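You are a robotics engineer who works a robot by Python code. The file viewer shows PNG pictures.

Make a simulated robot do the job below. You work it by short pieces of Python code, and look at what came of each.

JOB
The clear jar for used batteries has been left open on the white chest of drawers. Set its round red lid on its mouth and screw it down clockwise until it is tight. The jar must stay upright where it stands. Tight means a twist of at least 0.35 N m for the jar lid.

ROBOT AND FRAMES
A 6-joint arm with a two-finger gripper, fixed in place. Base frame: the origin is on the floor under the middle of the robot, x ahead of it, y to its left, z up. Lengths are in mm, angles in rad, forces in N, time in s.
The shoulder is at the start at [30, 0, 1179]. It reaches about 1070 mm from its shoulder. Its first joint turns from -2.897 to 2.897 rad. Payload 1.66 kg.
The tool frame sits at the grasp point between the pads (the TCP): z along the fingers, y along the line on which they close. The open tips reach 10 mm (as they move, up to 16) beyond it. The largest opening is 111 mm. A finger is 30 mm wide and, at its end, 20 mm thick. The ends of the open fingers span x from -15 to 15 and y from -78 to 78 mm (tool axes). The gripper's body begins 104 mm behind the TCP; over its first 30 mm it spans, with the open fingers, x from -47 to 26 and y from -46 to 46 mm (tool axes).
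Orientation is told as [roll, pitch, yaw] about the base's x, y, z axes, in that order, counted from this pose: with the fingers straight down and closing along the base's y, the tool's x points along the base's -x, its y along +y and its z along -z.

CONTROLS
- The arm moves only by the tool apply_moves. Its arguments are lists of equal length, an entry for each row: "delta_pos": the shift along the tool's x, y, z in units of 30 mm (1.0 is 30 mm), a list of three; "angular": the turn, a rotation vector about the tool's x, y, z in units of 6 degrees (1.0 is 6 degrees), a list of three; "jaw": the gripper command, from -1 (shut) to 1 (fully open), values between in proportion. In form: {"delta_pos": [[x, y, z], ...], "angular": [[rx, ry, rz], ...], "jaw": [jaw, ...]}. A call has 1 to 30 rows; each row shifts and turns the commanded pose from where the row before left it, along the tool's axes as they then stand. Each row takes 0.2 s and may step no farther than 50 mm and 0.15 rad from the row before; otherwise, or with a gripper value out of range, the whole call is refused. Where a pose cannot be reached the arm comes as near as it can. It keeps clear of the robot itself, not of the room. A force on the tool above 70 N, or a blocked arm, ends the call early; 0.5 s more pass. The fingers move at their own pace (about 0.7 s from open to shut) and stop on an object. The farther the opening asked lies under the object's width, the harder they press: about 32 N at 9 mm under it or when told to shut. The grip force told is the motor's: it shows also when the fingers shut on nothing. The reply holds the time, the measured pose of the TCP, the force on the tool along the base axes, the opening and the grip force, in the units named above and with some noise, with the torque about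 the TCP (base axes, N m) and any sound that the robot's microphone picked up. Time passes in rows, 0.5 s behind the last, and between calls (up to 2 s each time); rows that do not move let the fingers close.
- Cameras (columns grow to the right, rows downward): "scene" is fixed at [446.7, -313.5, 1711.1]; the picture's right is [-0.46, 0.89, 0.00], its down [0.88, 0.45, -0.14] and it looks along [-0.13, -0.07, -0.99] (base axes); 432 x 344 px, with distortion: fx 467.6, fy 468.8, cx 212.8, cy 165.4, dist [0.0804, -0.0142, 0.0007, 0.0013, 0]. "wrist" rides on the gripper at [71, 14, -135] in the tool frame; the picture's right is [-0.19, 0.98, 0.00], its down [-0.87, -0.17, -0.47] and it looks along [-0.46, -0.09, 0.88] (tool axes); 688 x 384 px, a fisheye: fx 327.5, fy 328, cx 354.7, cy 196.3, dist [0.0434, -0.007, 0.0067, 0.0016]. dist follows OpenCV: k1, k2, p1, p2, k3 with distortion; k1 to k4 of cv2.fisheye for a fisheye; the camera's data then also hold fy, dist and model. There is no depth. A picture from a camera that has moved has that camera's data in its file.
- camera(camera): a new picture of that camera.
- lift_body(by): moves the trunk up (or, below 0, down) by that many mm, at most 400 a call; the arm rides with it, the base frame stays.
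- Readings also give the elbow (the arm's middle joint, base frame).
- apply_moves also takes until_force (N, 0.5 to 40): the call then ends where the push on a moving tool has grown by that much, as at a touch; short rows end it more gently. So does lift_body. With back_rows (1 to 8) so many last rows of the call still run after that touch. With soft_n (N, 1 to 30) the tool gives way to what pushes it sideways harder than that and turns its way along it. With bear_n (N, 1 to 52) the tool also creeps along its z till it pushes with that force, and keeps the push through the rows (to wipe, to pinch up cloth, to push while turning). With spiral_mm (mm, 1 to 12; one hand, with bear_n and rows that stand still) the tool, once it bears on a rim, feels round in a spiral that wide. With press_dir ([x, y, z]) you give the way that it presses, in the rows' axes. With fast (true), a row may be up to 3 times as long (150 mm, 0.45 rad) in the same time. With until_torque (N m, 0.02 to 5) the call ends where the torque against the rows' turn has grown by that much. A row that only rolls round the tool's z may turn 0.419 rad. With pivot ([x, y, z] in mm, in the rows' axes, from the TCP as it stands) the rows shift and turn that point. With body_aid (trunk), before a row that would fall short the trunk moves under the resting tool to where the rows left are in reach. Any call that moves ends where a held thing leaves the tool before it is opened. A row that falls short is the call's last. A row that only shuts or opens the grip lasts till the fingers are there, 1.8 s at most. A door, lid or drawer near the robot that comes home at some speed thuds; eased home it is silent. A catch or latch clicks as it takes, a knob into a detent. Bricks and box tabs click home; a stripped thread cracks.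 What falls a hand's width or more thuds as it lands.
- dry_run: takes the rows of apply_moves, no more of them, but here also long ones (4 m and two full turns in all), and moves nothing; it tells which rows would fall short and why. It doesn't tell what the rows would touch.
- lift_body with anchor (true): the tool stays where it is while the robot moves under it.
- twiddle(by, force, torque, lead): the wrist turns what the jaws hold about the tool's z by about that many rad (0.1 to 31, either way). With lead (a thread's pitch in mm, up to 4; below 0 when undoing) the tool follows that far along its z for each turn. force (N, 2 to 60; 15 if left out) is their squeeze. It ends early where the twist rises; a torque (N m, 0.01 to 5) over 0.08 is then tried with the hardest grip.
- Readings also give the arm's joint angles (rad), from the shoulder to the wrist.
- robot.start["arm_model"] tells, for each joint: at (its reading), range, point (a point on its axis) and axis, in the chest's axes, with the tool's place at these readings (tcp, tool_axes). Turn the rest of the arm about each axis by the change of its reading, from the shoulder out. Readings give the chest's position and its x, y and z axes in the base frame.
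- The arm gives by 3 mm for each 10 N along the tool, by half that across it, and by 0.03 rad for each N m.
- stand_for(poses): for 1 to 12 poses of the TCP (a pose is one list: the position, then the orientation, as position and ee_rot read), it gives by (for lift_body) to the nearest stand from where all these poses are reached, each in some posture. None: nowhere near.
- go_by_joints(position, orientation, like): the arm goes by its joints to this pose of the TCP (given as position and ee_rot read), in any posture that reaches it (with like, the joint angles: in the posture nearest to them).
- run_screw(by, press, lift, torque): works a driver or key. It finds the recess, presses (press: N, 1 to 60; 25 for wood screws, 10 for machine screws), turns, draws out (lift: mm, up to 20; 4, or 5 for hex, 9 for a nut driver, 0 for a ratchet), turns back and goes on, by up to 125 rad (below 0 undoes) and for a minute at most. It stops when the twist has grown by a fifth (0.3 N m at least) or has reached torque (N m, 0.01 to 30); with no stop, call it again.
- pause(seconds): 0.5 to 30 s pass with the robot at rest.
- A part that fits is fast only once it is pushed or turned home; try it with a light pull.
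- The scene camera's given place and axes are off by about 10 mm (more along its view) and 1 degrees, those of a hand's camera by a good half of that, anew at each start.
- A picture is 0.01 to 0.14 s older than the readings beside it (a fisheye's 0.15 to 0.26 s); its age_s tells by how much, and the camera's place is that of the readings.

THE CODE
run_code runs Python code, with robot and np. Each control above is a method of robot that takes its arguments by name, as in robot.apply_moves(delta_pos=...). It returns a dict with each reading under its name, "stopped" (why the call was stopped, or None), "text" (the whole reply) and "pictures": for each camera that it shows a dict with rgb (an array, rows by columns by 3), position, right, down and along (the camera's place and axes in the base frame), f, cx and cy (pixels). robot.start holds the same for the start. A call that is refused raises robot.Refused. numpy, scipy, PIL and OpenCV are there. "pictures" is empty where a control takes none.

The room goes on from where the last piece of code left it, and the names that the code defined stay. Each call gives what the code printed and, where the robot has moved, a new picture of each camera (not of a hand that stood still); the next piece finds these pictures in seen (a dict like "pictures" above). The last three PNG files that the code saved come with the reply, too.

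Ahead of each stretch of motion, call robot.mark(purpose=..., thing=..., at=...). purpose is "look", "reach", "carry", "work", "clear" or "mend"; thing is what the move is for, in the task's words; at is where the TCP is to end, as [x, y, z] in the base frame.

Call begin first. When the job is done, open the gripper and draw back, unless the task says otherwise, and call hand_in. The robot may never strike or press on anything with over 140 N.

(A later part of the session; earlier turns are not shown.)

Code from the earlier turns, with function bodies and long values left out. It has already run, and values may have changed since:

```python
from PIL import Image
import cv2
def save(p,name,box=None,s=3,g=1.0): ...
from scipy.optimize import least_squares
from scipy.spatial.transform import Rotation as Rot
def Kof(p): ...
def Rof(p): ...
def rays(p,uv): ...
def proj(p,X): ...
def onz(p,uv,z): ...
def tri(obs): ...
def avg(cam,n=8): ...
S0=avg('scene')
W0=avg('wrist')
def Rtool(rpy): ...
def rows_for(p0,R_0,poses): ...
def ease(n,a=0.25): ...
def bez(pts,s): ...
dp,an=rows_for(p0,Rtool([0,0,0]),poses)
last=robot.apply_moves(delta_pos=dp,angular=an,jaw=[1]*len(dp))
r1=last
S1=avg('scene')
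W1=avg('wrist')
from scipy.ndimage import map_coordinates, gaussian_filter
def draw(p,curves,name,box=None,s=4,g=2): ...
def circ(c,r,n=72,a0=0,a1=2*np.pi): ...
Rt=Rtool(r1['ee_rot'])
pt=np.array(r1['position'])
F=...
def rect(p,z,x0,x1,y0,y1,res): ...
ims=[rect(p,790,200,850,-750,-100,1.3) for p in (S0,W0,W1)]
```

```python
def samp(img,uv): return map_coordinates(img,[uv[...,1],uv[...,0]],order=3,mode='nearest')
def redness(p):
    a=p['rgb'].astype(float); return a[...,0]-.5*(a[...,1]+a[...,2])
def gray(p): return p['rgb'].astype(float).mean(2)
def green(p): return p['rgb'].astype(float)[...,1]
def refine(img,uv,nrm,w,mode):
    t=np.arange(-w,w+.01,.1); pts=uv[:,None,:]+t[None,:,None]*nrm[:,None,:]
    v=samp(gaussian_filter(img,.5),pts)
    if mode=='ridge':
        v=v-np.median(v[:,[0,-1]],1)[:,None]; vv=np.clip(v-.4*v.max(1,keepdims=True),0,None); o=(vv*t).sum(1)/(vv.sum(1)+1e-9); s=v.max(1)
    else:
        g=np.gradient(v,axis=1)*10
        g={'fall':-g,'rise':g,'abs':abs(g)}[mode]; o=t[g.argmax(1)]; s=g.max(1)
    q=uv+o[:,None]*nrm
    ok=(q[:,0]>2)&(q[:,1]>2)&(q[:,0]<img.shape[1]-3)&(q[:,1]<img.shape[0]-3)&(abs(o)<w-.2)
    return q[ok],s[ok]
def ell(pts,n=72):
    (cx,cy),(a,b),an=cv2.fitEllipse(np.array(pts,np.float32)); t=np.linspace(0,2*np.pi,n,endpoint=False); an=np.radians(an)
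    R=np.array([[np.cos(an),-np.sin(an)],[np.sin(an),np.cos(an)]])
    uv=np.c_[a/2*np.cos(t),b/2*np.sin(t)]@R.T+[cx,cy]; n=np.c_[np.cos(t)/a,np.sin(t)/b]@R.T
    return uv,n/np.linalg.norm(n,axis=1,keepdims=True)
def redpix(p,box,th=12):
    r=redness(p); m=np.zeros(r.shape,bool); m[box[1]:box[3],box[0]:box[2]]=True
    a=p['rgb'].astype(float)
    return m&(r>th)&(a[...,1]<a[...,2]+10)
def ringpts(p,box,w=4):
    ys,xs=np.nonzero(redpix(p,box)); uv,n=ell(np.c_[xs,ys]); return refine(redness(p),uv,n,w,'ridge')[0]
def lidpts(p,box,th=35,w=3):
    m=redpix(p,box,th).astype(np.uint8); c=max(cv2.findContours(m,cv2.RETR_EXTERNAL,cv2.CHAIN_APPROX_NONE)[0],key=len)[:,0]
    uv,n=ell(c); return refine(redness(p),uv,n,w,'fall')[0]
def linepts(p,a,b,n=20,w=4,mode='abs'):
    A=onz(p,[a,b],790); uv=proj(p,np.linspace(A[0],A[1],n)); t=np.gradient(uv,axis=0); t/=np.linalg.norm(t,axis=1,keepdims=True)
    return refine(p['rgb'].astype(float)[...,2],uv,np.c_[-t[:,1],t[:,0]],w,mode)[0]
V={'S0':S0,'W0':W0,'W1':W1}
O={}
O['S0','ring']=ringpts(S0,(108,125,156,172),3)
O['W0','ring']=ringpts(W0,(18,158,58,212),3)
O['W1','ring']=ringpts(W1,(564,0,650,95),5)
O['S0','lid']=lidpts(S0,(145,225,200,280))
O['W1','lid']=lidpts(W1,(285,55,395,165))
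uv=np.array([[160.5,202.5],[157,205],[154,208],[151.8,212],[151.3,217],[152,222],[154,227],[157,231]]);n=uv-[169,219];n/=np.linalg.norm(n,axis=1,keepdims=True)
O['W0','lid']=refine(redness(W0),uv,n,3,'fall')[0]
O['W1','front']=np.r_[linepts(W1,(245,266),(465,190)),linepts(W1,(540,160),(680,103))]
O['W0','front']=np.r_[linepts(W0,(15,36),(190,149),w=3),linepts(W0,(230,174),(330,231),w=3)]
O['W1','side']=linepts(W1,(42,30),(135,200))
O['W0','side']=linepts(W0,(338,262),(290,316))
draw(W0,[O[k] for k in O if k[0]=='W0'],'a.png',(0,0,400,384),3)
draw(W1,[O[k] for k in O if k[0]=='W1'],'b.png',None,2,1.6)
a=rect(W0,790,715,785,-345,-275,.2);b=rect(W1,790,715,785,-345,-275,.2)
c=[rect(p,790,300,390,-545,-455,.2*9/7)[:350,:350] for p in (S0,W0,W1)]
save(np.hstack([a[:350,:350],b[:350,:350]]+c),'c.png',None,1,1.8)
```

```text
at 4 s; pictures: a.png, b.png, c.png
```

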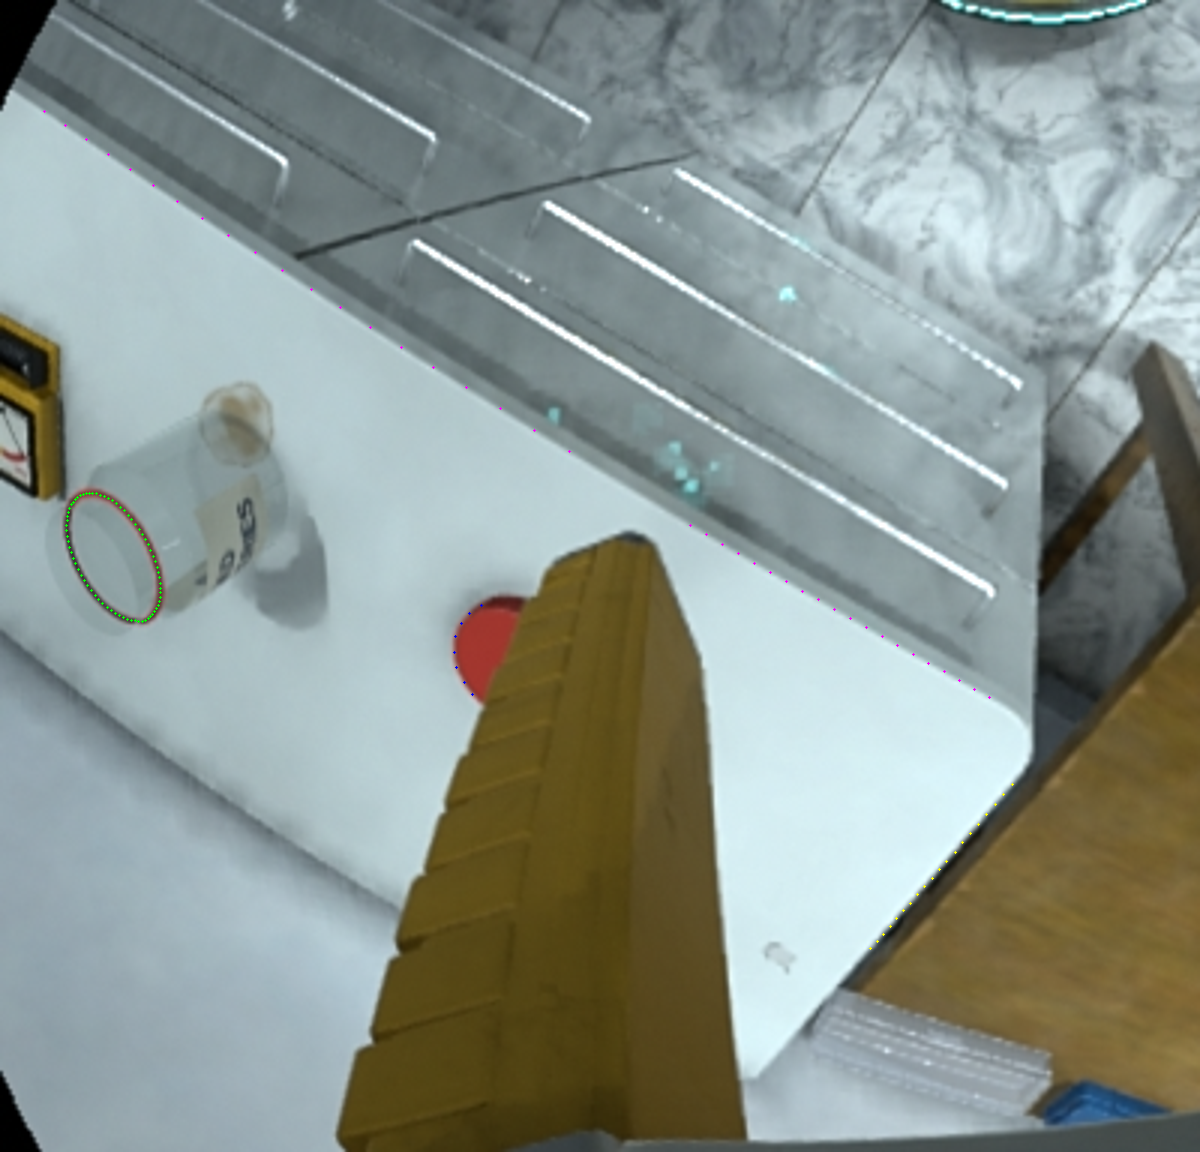

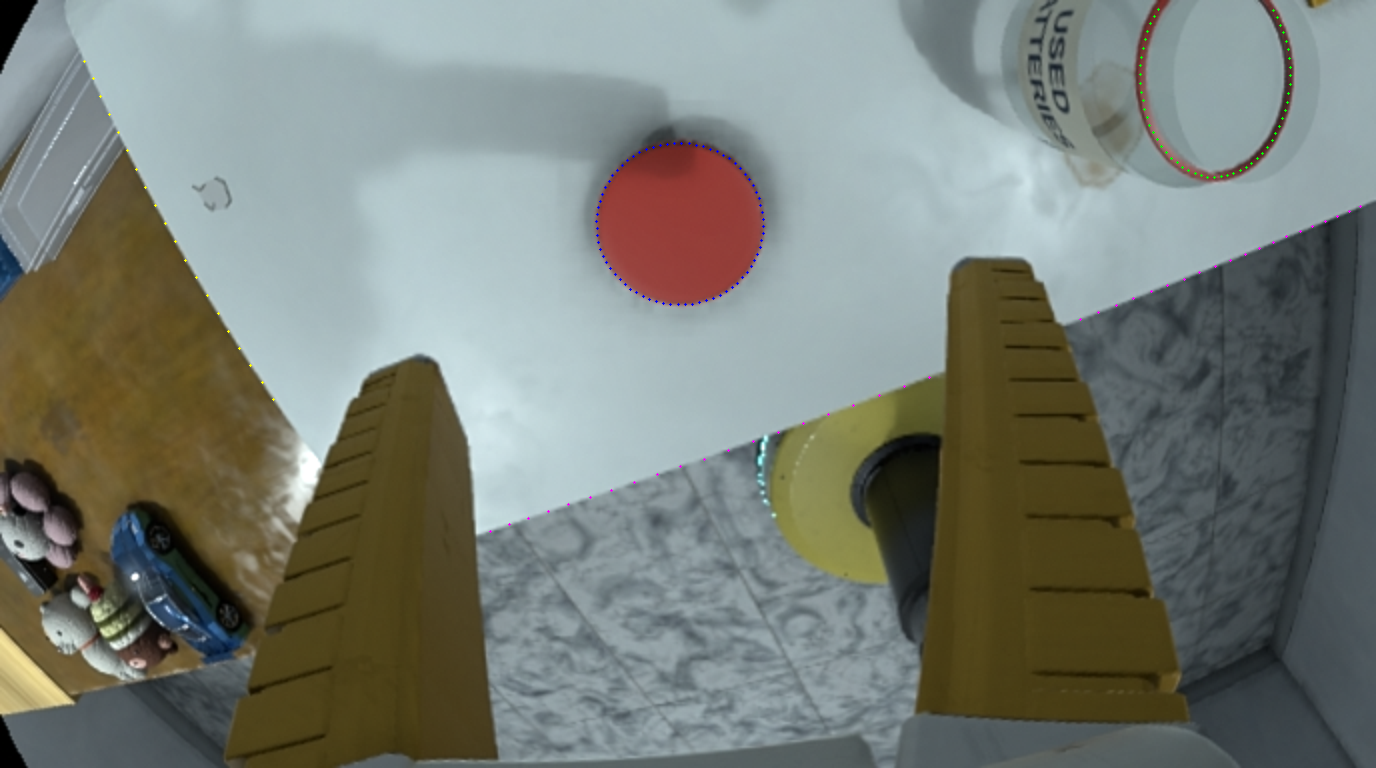

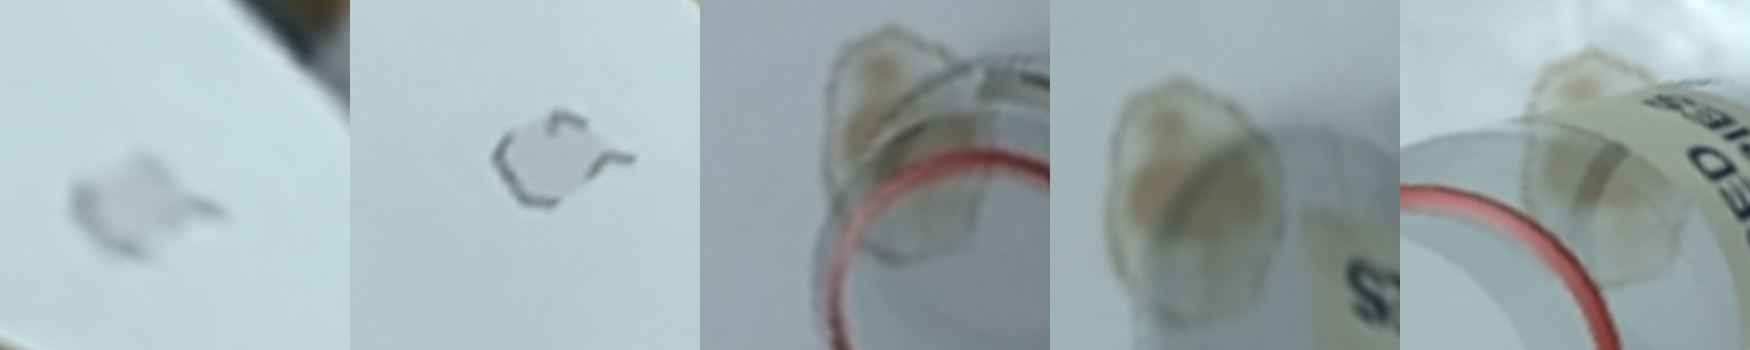

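```python
def rp(p,u,v,x0,y1,res): return proj(p,[[x0+u*res,y1-v*res,790]])
O['W0','pt_scuff']=rp(W0,135,207,715,-275,.2); O['W1','pt_scuff']=rp(W1,550-350,158,715,-275,.2)
q=.2*9/7
O['S0','pt_stain']=rp(S0,890-700,27,300,-455,q);O['W0','pt_stain']=rp(W0,1178-1050,80,300,-455,q);O['W1','pt_stain']=rp(W1,1592-1400,50,300,-455,q)
def corr(p,t,w,e=None):
    R=Rof(p); R2=R@Rot.from_rotvec(w).as_matrix(); q=dict(p); pos=p['position']+R@t
    if e is not None:
        R2=Rot.from_rotvec(e[3:]).as_matrix()@R2; pos=pos+e[:3]
    q['position']=pos;q['right'],q['down'],q['along']=R2.T; return q
X0=dict(wt=[0,0,0],ww=[0,0,0],st=[0,0,0],sw=[0,0,0],lid=[510,-371,805,35],ring=[370,-515,890,33],tz=[790],edge=[0.77,-510,370],pt_scuff=[750,-310],pt_stain=[345,-468])
def unpack(x):
    d={};i=0
    for k,v in X0.items(): d[k]=x[i:i+len(v)];i+=len(v)
    return d
def cam(d,v):
    return corr(V[v],d['st'],d['sw']/1000) if v[0]=='S' else corr(V[v],d['wt'],d['ww']/1000,d['e'+v]*[1,1,1,1e-3,1e-3,1e-3] if 'e'+v in d else None)
extra=lambda d:[]
def res(x,verbose=False):
    d=unpack(x);r=[d['wt']/4,d['ww']/8,d['st']/[8,8,14],d['sw']/14]
    for k in d:
        if k[:2]=='eW': r.append(d[k]/[.3,.3,.3,1,1,1])
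    for (v,k),uv in O.items():
        p=cam(d,v)
        if k in('lid','ring','mouth','base'):
            c=d[k] if k in('lid','ring') else np.r_[d['ring'][:2],d[k]] if k=='mouth' else np.r_[d['ring'][:2],d['tz'],d[k]]
            X=onz(p,uv,c[2]); n=X[:,:2]-c[:2]; rr=np.linalg.norm(n,axis=1); Y=np.c_[c[:2]+n/rr[:,None]*c[3],X[:,2]]
            T=Y+np.c_[-n[:,1],n[:,0],0*rr]*.01; a=proj(p,Y);t=proj(p,T)-a;t/=np.linalg.norm(t,axis=1,keepdims=True)
            e=(uv-a)[:,0]*t[:,1]-(uv-a)[:,1]*t[:,0]; w=1/(.3*np.sqrt(max(1,len(e)/8)))
        elif k in('front','side'):
            a=d['edge'][0]; n=np.array([-np.sin(a),np.cos(a)]) if k=='front' else np.array([np.cos(a),np.sin(a)])
            X=onz(p,uv,d['tz'][0]); e=(X[:,:2]@n-d['edge'][1 if k=='front' else 2])/np.linalg.norm(X-p['position'],axis=1)*p['f']; w=1/(.6*np.sqrt(len(e)/3))
        else:
            e=(proj(p,[np.r_[d[k],d['tz']][:3]])-uv).ravel(); w=1/.4
        if verbose: print(v,k,len(e),'mean %.2f rms %.2f'%(e.mean(),np.sqrt((e**2).mean())))
        r.append(e*w)
    return np.concatenate(r+extra(d))
def solve():
    global D
    for v in V:
        if v[0]=='W': X0.setdefault('e'+v,[0]*6)
    s=least_squares(res,np.concatenate([np.array(v,float) for v in X0.values()]),diff_step=None,jac='3-point')
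    res(s.x,True); D=unpack(s.x); sd=unpack(np.sqrt(np.diag(np.linalg.inv(s.jac.T@s.jac))))
    for k in D: print(k,D[k],'+-',sd[k])
    print('cost',s.cost)
solve()
```

```text
S0 ring 72 mean 0.01 rms 0.08
W0 ring 72 mean 0.06 rms 0.10
W1 ring 53 mean -0.03 rms 0.14
S0 lid 72 mean 0.04 rms 0.08
W1 lid 72 mean 0.00 rms 0.10
W0 lid 8 mean -0.07 rms 0.38
W1 front 40 mean -0.32 rms 0.37
W0 front 40 mean 0.44 rms 0.53
W1 side 20 mean -0.05 rms 0.14
W0 side 20 mean 0.05 rms 0.19
W0 pt_scuff 2 mean 0.09 rms 0.40
W1 pt_scuff 2 mean -0.10 rms 0.19
S0 pt_stain 2 mean -0.07 rms 0.08
W0 pt_stain 2 mean -0.02 rms 0.25
W1 pt_stain 2 mean -0.08 rms 0.09
wt [5.543 5.089 4.641] +- [1.802 2.854 3.467]
ww [ 5.742  6.298 -5.94 ] +- [2.35  3.257 5.665]
st [  2.446  -2.774 -19.689] +- [5.523 5.456 6.251]
sw [ 5.234 -1.381  0.442] +- [5.645 6.189 6.729]
lid [ 508.65  -370.096  802.445   35.81 ] +- [1.266 1.509 4.62  0.296]
ring [ 373.495 -515.442  887.712   34.103] +- [2.433 2.833 4.383 0.281]
tz [788.377] +- [4.639]
edge [   0.791 -500.485  351.868] +- [0.007 1.602 3.585]
pt_scuff [ 745.277 -303.327] +- [2.034 1.805]
pt_stain [ 341.69  -467.021] +- [2.277 2.485]
eW0 [ 0.03   0.    -0.005 -0.065  0.402  0.64 ] +- [0.3   0.3   0.297 0.971 0.98  0.947]
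eW1 [-0.026 -0.002 -0.005  0.202  0.283 -0.51 ] +- [0.3   0.3   0.297 0.978 0.974 0.948]
cost 17.478608878545725
at 4 s; pictures: none, as the robot has not moved
```

```python
cmdp=np.array([503,-371,945.]);cmdR=Rtool([0,0,2.15])
def run(poses,jaw,**kw):
    global last,cmdp,cmdR
    dp,an=rows_for(cmdp,cmdR,poses)
    if np.isscalar(jaw): jaw=[jaw]*len(dp)
    last=robot.apply_moves(delta_pos=dp,angular=an,jaw=[float(j) for j in jaw],**kw)
    print(last['text'])
    if last['stopped']: cmdp=np.array(last['position'],float);cmdR=Rtool(last['ee_rot'])
    else: cmdp,cmdR=np.array(poses[-1][0],float),poses[-1][1]
    return last
robot.mark(purpose='reach',thing='round red lid',at=[508.6,-369.5,835])
r2=run([(bez([cmdp,[508.6,-369.5,890],[508.6,-369.5,835]],s),Rtool([0,0,2.15])) for s in ease(7,.35)],np.linspace(.93,.62,7))
W2=avg('wrist');S2=avg('scene',4)
V['W2']=W2
c=cam(D,'W2')
draw(W2,[proj(c,circ(D['lid'][:3],D['lid'][3])),proj(c,circ(D['ring'][:3],D['ring'][3]))],'a.png',None,2,1.8)
```

```text
t: 6.2
position: [509.0, -368.5, 836.3]
ee_rot: [-0.005, 0.002, 2.148]
wrist_force: [0.1, -0.5, -0.2]
torque: [-0.03, 0.0, 0.01]
opening: 90.0
grasp_force: 1.2
joint angles: [0.658, 1.014, 0.0, 2.571, 0.003, 1.569, -2.806]
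elbow: [281.4, -193.9, 1379.7]
joints allow a turn about the tool's z of: [5.76, -0.175]
trunk travel left (down, up): [-176.0, 414.0]
chest position: [-0.3, -0.1, 1178.6]
chest axes: [[1.0, 0.0, 0.0], [0.0, 1.0, 0.0], [0.0, 0.0, 1.0]]
at 6 s; pictures: scene, wrist, a.png
```

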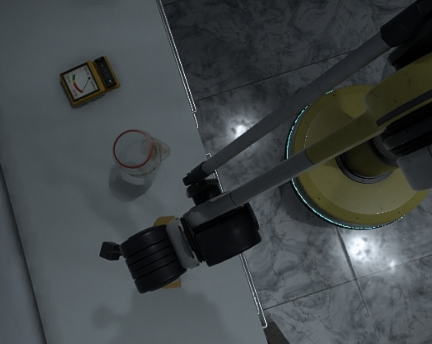

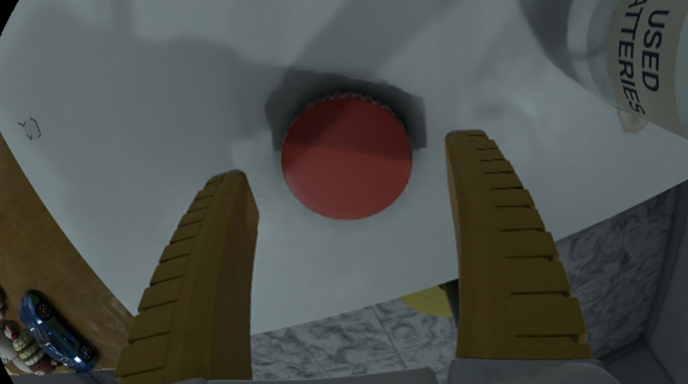

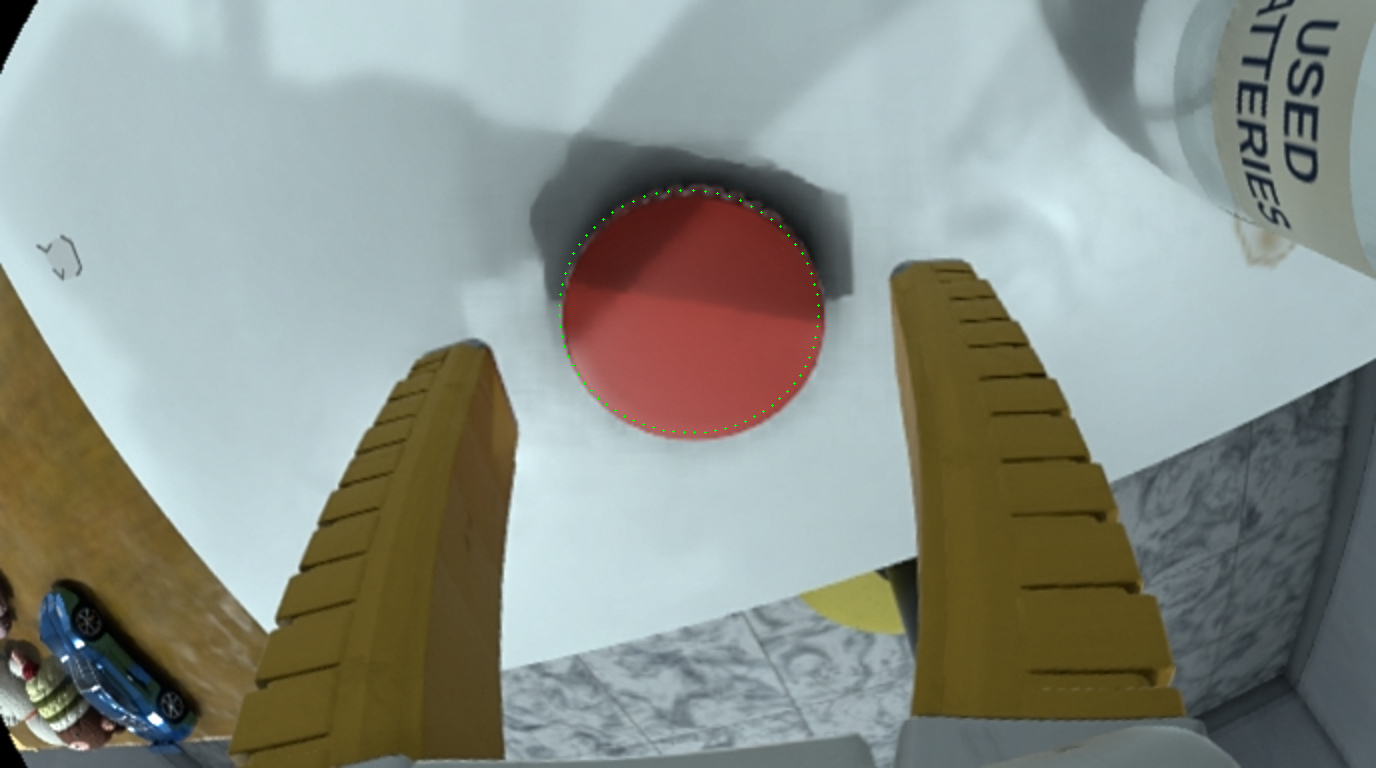

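```python
def rratio(p):
    a=p['rgb'].astype(float); return 100*(a[...,0]-.5*(a[...,1]+a[...,2]))/(a.sum(2)+10)
uv,n=ell(proj(c,circ(D['lid'][:3],D['lid'][3]))+[1.5,2.5])
q,_=refine(redness(W2),uv,n,4,'fall'); O['W2','lid']=q
O['W2','front']=np.r_[linepts(W2,(258,333),(450,280)),linepts(W2,(565,238),(680,183))]
O['W2','side']=linepts(W2,(6,143),(125,306))
c1=cam(D,'W1')
a=rect(c1,788,725,765,-323,-283,.1);b=rect(c,788,725,765,-323,-283,.1)
a2=rect(c1,788,322,362,-495,-455,.1);b2=rect(c,788,322,362,-495,-455,.1)
save(np.hstack([a,b,a2,b2]),'a.png',None,1,1.8)
draw(W2,[q],'b.png',(200,70,500,240),5,2.2)
```

```text
at 6 s; pictures: a.png, b.png
```

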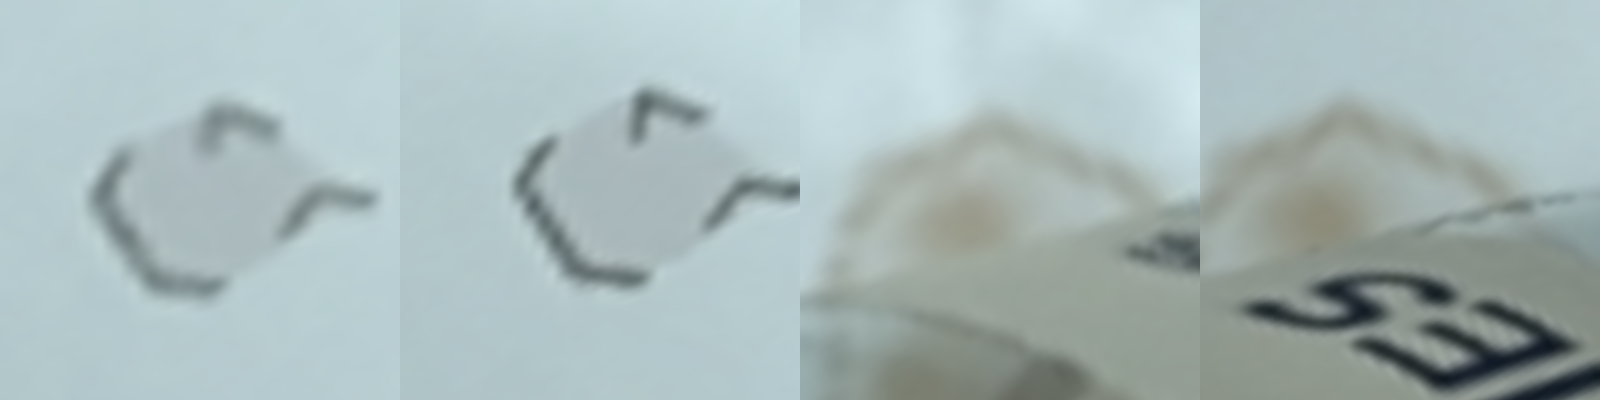

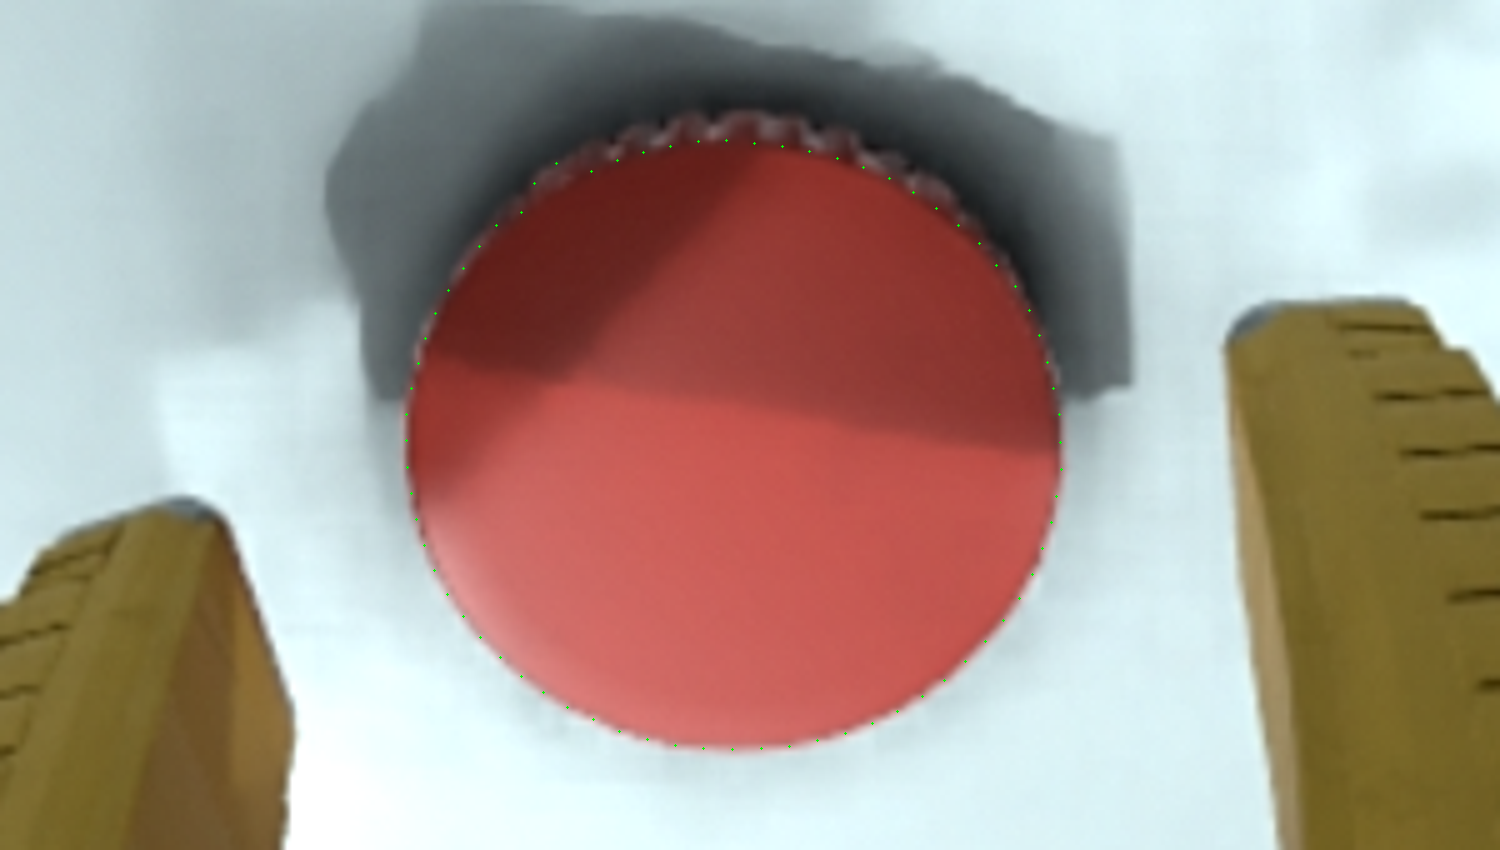

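```python
def rq(p,u,v,x0,y1): return proj(p,[[x0+u*.1,y1-v*.1,788]])
O['W1','pt_s2']=rq(c1,97,197,725,-283);O['W2','pt_s2']=rq(c,122,184,725,-283);X0['pt_s2']=[735,-303]
O['W1','pt_s3']=rq(c1,318,192,725,-283);O['W2','pt_s3']=rq(c,345,184,725,-283);X0['pt_s3']=[757,-303]
O['W1','pt_st2']=rq(c1,165,222,322,-455);O['W2','pt_st2']=rq(c,118,214,322,-455);X0['pt_st2']=[338,-477]
O['W2','pt_stain']=rq(c,147,108,322,-455)
solve()
def intool(p,r,uv,z=None,x=None):
    Rt=Rtool(r['ee_rot']);pt=np.array(r['position']); o=Rt.T@(p['position']-pt); d=rays(p,uv)@Rt
    t=(z-o[2])/d[:,2] if z is not None else (x-o[0])/d[:,0]
    return o+d*t[:,None]
for z in (8,10,12,14):
    print(z,intool(cam(D,'W2'),r2,[[200+222/5-.5,70+520/5-.5],[200+1227/5-.5,70+345/5-.5],[200+294/5-.5,70+715/5-.5]],z=z))
save(W1,'a.png',(165,165,255,245),10,2.5);save(W1,'b.png',(455,115,545,195),10,2.5)
```

```text
S0 ring 72 mean 0.04 rms 0.09
W0 ring 72 mean 0.12 rms 0.14
W1 ring 53 mean -0.07 rms 0.15
S0 lid 72 mean 0.04 rms 0.08
W1 lid 72 mean 0.03 rms 0.15
W0 lid 8 mean -0.08 rms 0.38
W1 front 40 mean -0.05 rms 0.25
W0 front 40 mean 0.49 rms 0.52
W1 side 20 mean -0.21 rms 0.25
W0 side 20 mean 0.38 rms 0.41
W0 pt_scuff 2 mean -0.10 rms 0.44
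W1 pt_scuff 2 mean -0.16 rms 0.16
S0 pt_stain 2 mean 0.03 rms 0.05
W0 pt_stain 2 mean -0.09 rms 0.45
W1 pt_stain 2 mean 0.12 rms 0.27
W2 lid 72 mean -0.01 rms 0.62
W2 front 40 mean -0.23 rms 0.30
W2 side 20 mean -0.07 rms 0.11
W1 pt_s2 2 mean -0.28 rms 0.29
W2 pt_s2 2 mean 0.22 rms 0.24
W1 pt_s3 2 mean -0.36 rms 0.36
W2 pt_s3 2 mean 0.28 rms 0.28
W1 pt_st2 2 mean 0.17 rms 0.24
W2 pt_st2 2 mean -0.13 rms 0.18
W2 pt_stain 2 mean -0.26 rms 0.37
wt [3.271 7.669 5.723] +- [1.574 2.123 3.416]
ww [ 4.795  8.24  -5.238] +- [1.694 3.138 5.633]
st [  1.234   0.507 -12.337] +- [5.399 5.197 4.877]
sw [5.647 1.748 1.901] +- [5.64  6.152 6.687]
lid [ 508.594 -367.325  807.428   35.3  ] +- [1.239 0.753 3.981 0.156]
ring [ 375.247 -510.612  891.125   33.686] +- [2.182 1.547 3.945 0.163]
tz [793.36] +- [3.961]
edge [   0.789 -500.211  351.387] +- [0.007 1.597 3.416]
pt_scuff [ 741.741 -301.918] +- [1.226 1.557]
pt_stain [ 343.61  -462.214] +- [1.927 1.543]
eW0 [ 0.029 -0.012 -0.19   0.484  0.878  0.298] +- [0.3   0.3   0.289 0.938 0.958 0.933]
eW1 [-0.512  0.094  0.419  0.891  0.86  -2.03 ] +- [0.253 0.258 0.252 0.855 0.823 0.802]
pt_s2 [ 731.348 -301.675] +- [1.196 1.487]
pt_s3 [ 752.972 -301.486] +- [1.258 1.614]
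pt_st2 [ 340.678 -472.369] +- [2.    1.582]
eW2 [ 0.482 -0.084 -0.234  0.005 -0.737  1.868] +- [0.253 0.257 0.285 0.88  0.81  0.813]
cost 50.74777340024221
8 [[ 11.149 -47.926   8.   ]
 [ 11.146  49.03    8.   ]
 [-11.222 -47.59    8.   ]]
10 [[ 10.416 -48.823  10.   ]
 [ 10.413  49.505  10.   ]
 [-12.271 -48.483  10.   ]]
12 [[  9.684 -49.72   12.   ]
 [  9.681  49.981  12.   ]
 [-13.32  -49.375  12.   ]]
14 [[  8.951 -50.617  14.   ]
 [  8.948  50.456  14.   ]
 [-14.37  -50.267  14.   ]]
at 6 s; pictures: a.png, b.png
```

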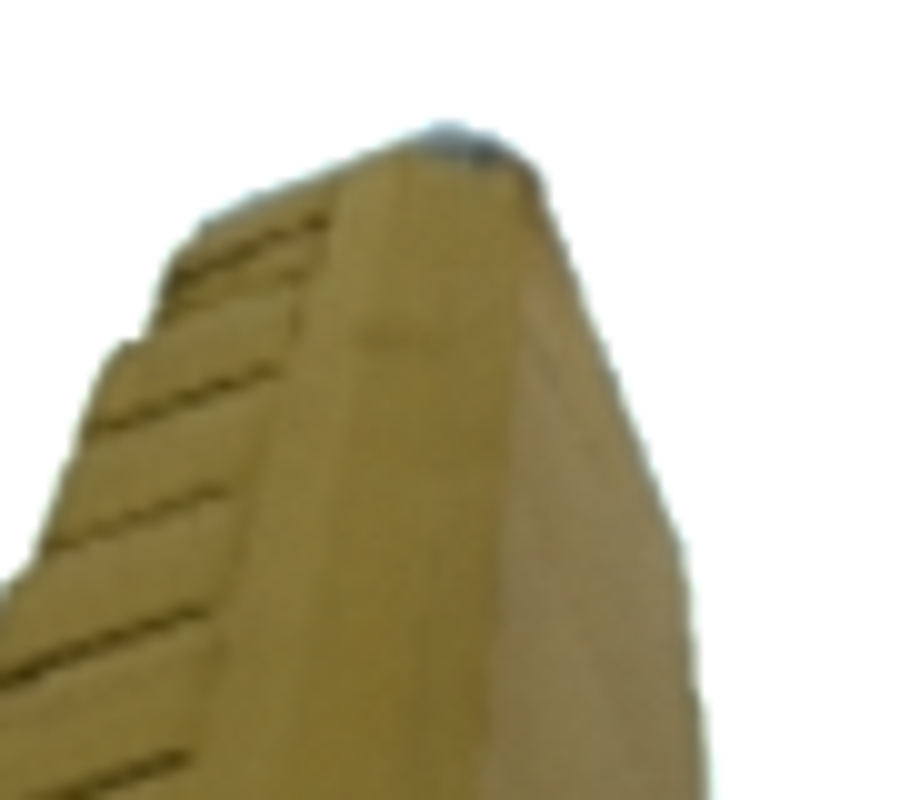

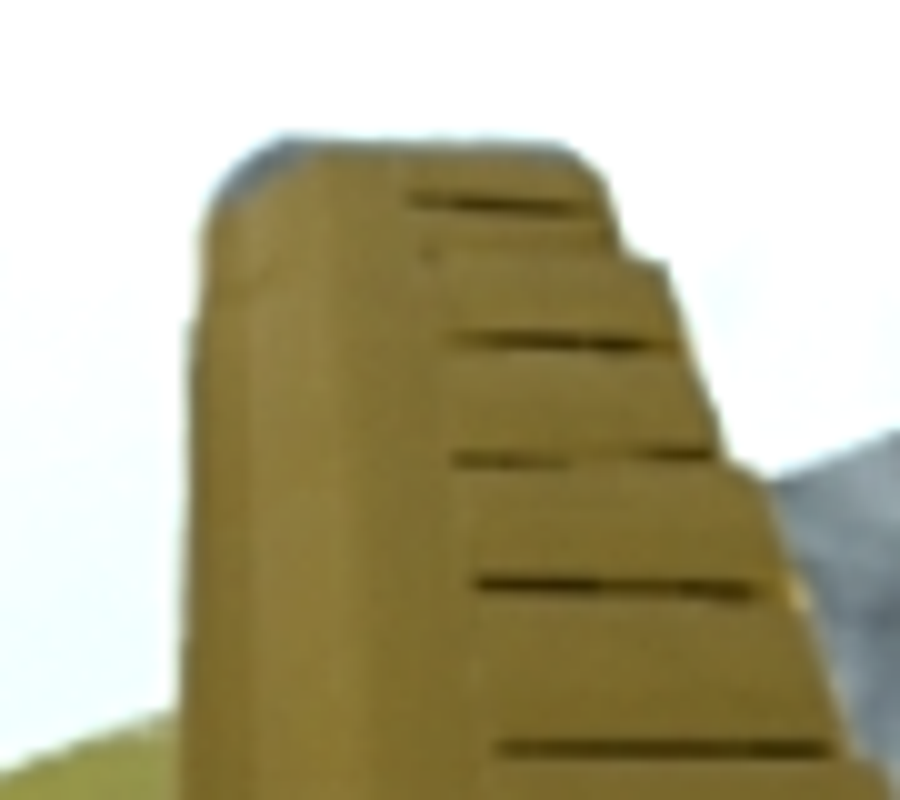

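```python
robot.mark(purpose='reach',thing='round red lid',at=[508.6,-367.5,807])
Rg=Rtool([0.003,-0.001,2.15])
r3=run([([508.3,-368.6,z],Rg) for z in (830,825,820,816,813,811,809,807.5,806)],[.5]*9,until_force=3)
W3=avg('wrist');V['W3']=W3;c=cam({k:v for k,v in D.items()},'W3')
draw(W3,[proj(c,circ(D['lid'][:3],D['lid'][3]))],'a.png',(150,70,550,300),4,2)
```

```text
t: 8.5
position: [508.9, -368.4, 806.1]
ee_rot: [0.005, 0.0, 2.149]
wrist_force: [-0.5, 0.4, 1.0]
torque: [-0.01, 0.0, 0.04]
opening: 83.4
grasp_force: 1.1
joint angles: [0.653, 1.082, 0.0, 2.616, -0.005, 1.573, -2.801]
elbow: [293.6, -200.4, 1353.2]
joints allow a turn about the tool's z of: [5.76, -0.175]
trunk travel left (down, up): [-176.0, 414.0]
chest position: [-0.3, -0.1, 1178.6]
chest axes: [[1.0, 0.0, 0.0], [0.0, 1.0, 0.0], [0.0, 0.0, 1.0]]
at 8 s; pictures: scene, wrist, a.png
```

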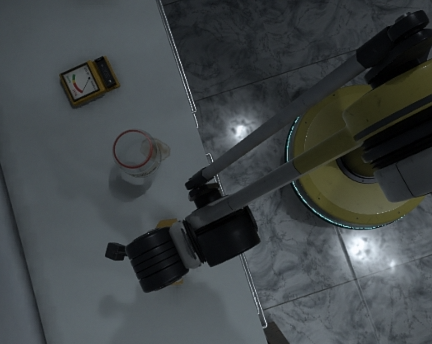

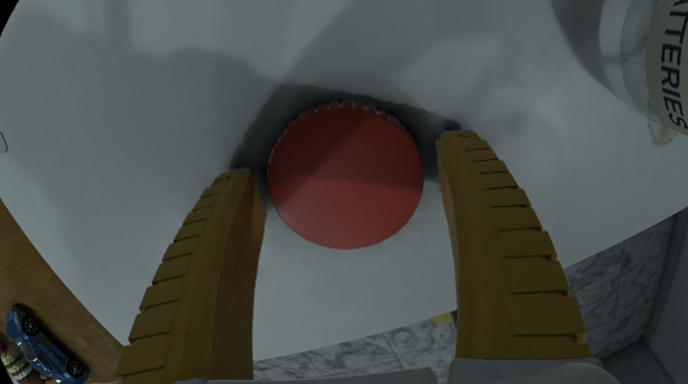

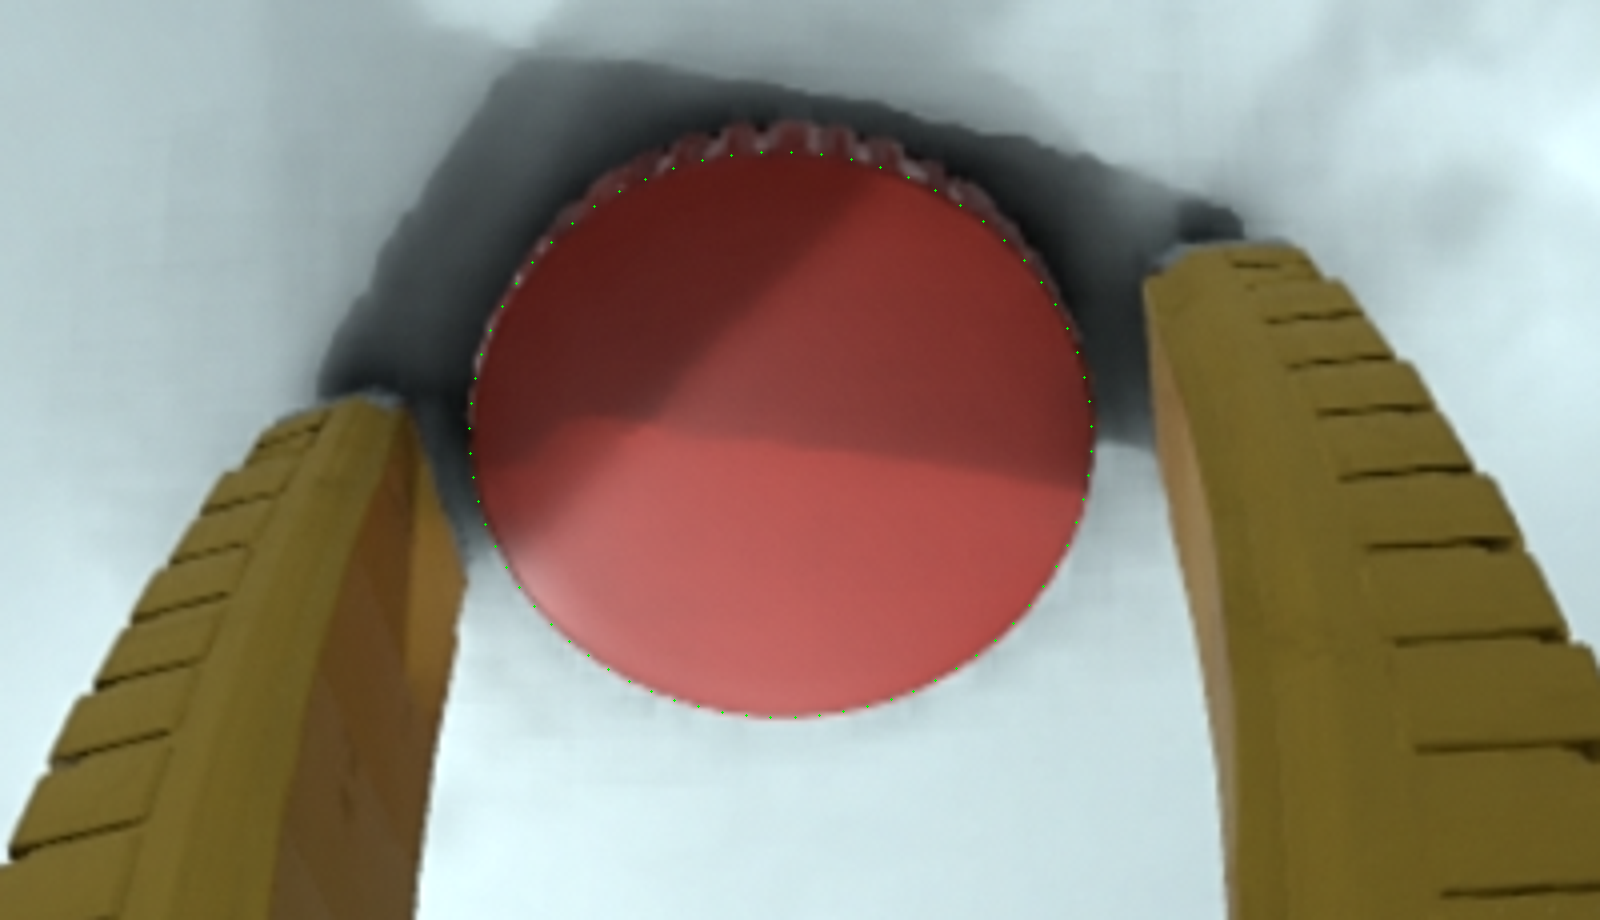

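```python
for z in (788,790,792,794): 
    X=onz(c,[[150+795/4-.5,70+122/4-.5]],z)[0]; print(z,np.linalg.norm(X[:2]-D['lid'][:2]))
r4=run([(cmdp,cmdR)],[-1])
W4=avg('wrist');V['W4']=W4;c=cam(D,'W4')
draw(W4,[proj(c,circ(D['lid'][:3],D['lid'][3]))],'a.png',(150,70,550,300),4,2)
# jar mouth from the earlier view
c1=cam(D,'W1');c0=cam(D,'W0')
far=np.array([[1110,30],[1160,120],[1188,230],[1185,340],[1150,470],[1080,570],[980,630]])/7+[490-.5,-.5]
near=np.array([[745,20],[700,130],[680,260],[690,390],[730,510]])/7+[490-.5,-.5]
for z in (900,903,906,909,912):
    print(z,np.linalg.norm(onz(c1,far,z)[:,:2]-D['ring'][:2],axis=1),np.linalg.norm(onz(c1,near,z)[:,:2]-D['ring'][:2],axis=1))
```

```text
788 34.69502967898172
790 35.08269481711608
792 35.470360579896045
794 35.85802694706219
t: 9.7
position: [507.4, -369.0, 805.0]
ee_rot: [0.005, 0.002, 2.149]
wrist_force: [-0.2, -0.5, 3.1]
mean force: [0.36, -0.09, 1.55]
torque: [-0.04, 0.01, 0.0]
opening: 68.3
grasp_force: 31.9
joint angles: [0.654, 1.08, 0.0, 2.616, -0.005, 1.571, -2.803]
elbow: [293.8, -202.0, 1355.1]
joints allow a turn about the tool's z of: [5.76, -0.175]
trunk travel left (down, up): [-176.0, 414.0]
chest position: [-0.4, 0.0, 1178.6]
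chest axes: [[1.0, 0.0, 0.0001], [0.0, 1.0, -0.0001], [-0.0001, 0.0001, 1.0]]
900 [36.421 38.117 39.587 39.792 39.652 38.009 35.43 ] [29.54  27.794 27.237 27.869 29.58 ]
903 [33.942 35.077 36.202 36.325 36.403 35.337 33.743] [31.096 29.933 29.58  29.951 30.978]
906 [31.604 32.104 32.83  32.859 33.189 32.78  32.266] [32.764 32.106 31.924 32.076 32.509]
909 [29.44  29.218 29.478 29.393 30.022 30.367 31.03 ] [34.53  34.305 34.267 34.236 34.156]
912 [27.492 26.446 26.151 25.928 26.919 28.136 30.064] [36.378 36.527 36.611 36.424 35.902]
at 10 s; pictures: scene, wrist, a.png
```

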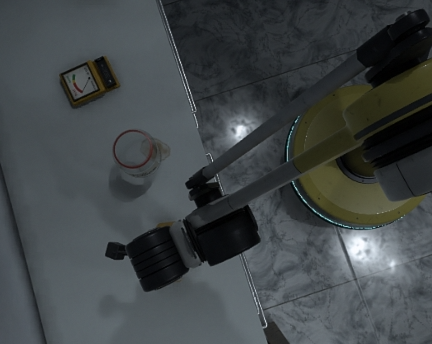

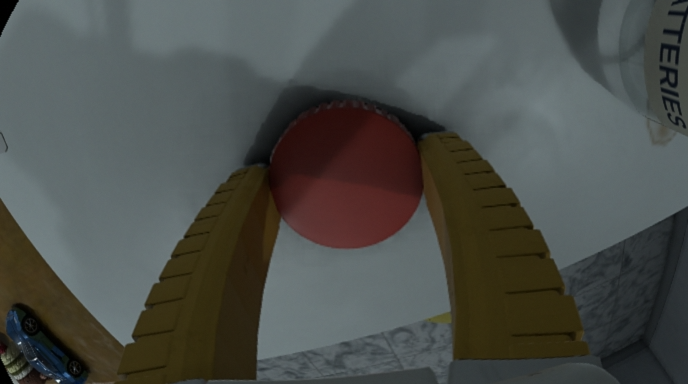

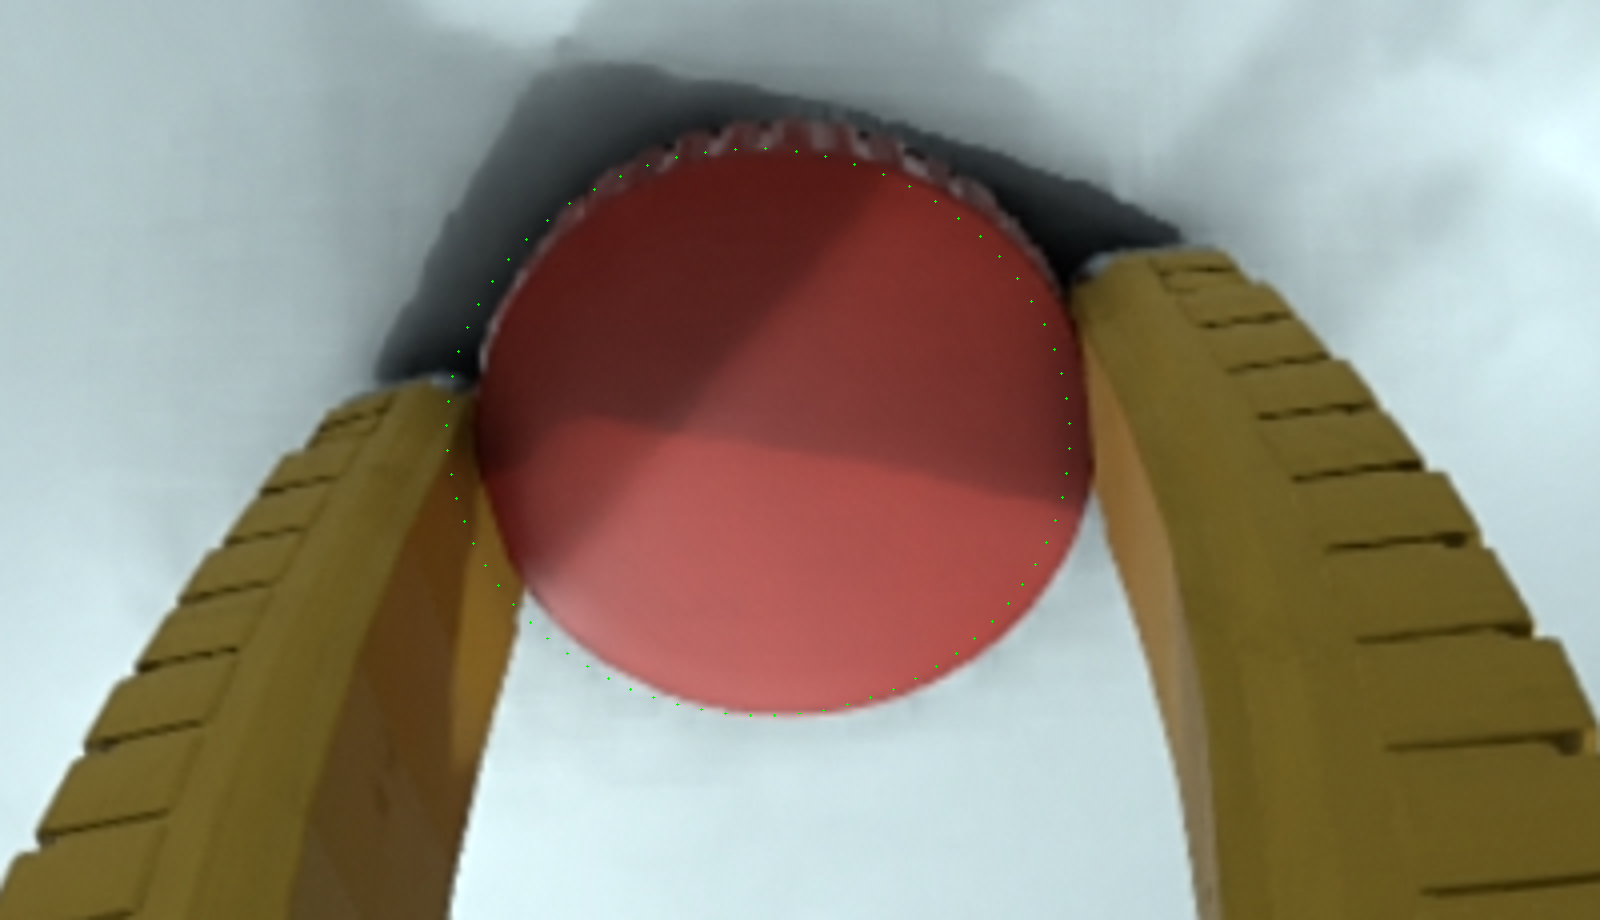

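```python
for i in range(3):
    r=robot.camera(camera='wrist'); print(r['pictures']['wrist']['position'],r['pictures']['wrist']['along'],r.get('position'))
print(W3['position'],W3['along'],W4['position'],W4['along'])
tgt=[375,-511,965]
poses=[(bez([cmdp,cmdp+[0,0,110],[480,-400,985],tgt],s),Rtool([0.003*(1-s),-0.001*(1-s),2.15-.2*s])) for s in ease(15,.3)]
for q,_ in poses: print(q,np.hypot(q[0]-375,q[1]+511).round())
dp,an=rows_for(cmdp,cmdR,poses)
print(robot.dry_run(delta_pos=dp,angular=an,jaw=[-1]*len(dp))['text'])
```

```text
[ 534.3 -435.8  941.2] [-0.181  0.432 -0.883] None
[ 534.3 -435.8  941.2] [-0.181  0.432 -0.883] None
[ 534.3 -435.8  941.2] [-0.181  0.432 -0.883] None
[ 537.1 -435.1  941.2] [-0.183  0.432 -0.883] [ 534.3 -435.8  941.2] [-0.181  0.433 -0.883]
[ 508.291 -368.61   809.46 ] 195.0
[ 508.146 -368.771  819.673] 195.0
[ 507.497 -369.486  836.118] 194.0
[ 505.661 -371.502  857.861] 191.0
[ 501.538 -376.002  883.449] 185.0
[ 495.207 -382.876  906.15 ] 176.0
[ 486.418 -392.369  925.718] 163.0
[ 474.925 -404.728  941.907] 146.0
[ 460.482 -420.199  954.474] 125.0
[ 442.842 -439.027  963.174] 99.0
[ 421.757 -461.459  967.761] 68.0
[ 402.818 -481.555  968.329] 41.0
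[ 387.859 -497.399  967.057] 19.0
[ 378.29  -507.521  965.602] 5.0
[ 375. -511.  965.] 0.0
every row is in reach
at 10 s; pictures: scene, wrist
```

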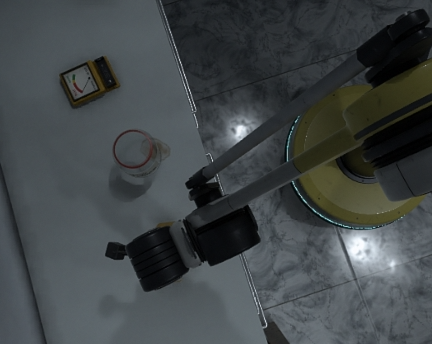

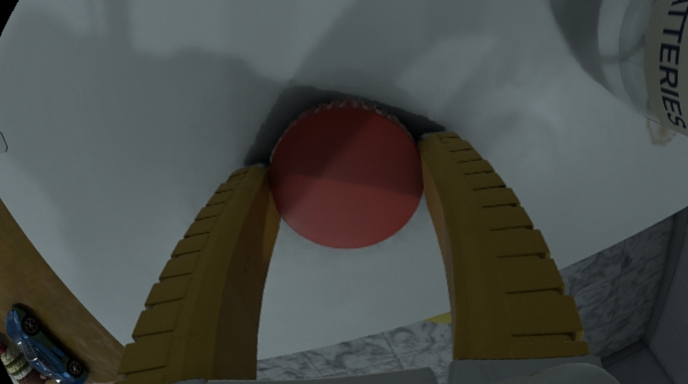

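```python
robot.mark(purpose='carry',thing='round red lid',at=tgt)
r5=run(poses,-1)
W5=avg('wrist');V['W5']=W5;c=cam(D,'W5');S5=avg('scene',4)
draw(W5,[proj(c,circ(D['ring'][:3],D['ring'][3])),proj(c,circ(np.r_[D['ring'][:2],906.3],32.4))],'a.png',(220,30,480,270),5,2)
save(W5,'b.png',(260,40,430,160),9,2)
```

```text
t: 13.1
position: [376.5, -512.0, 965.5]
ee_rot: [0.0, 0.002, 1.954]
wrist_force: [0.9, -0.2, 0.2]
torque: [-0.02, 0.01, 0.01]
opening: 68.3
grasp_force: 31.1
joint angles: [0.976, 0.771, 0.0, 2.307, 0.0, 1.567, -2.932]
elbow: [175.6, -214.6, 1444.8]
joints allow a turn about the tool's z of: [5.934, 0.0]
trunk travel left (down, up): [-176.0, 414.0]
chest position: [-0.2, -0.1, 1178.5]
chest axes: [[1.0, 0.0, -0.0001], [0.0, 1.0, 0.0], [0.0001, 0.0, 1.0]]
at 13 s; pictures: scene, wrist, a.png, b.png
```

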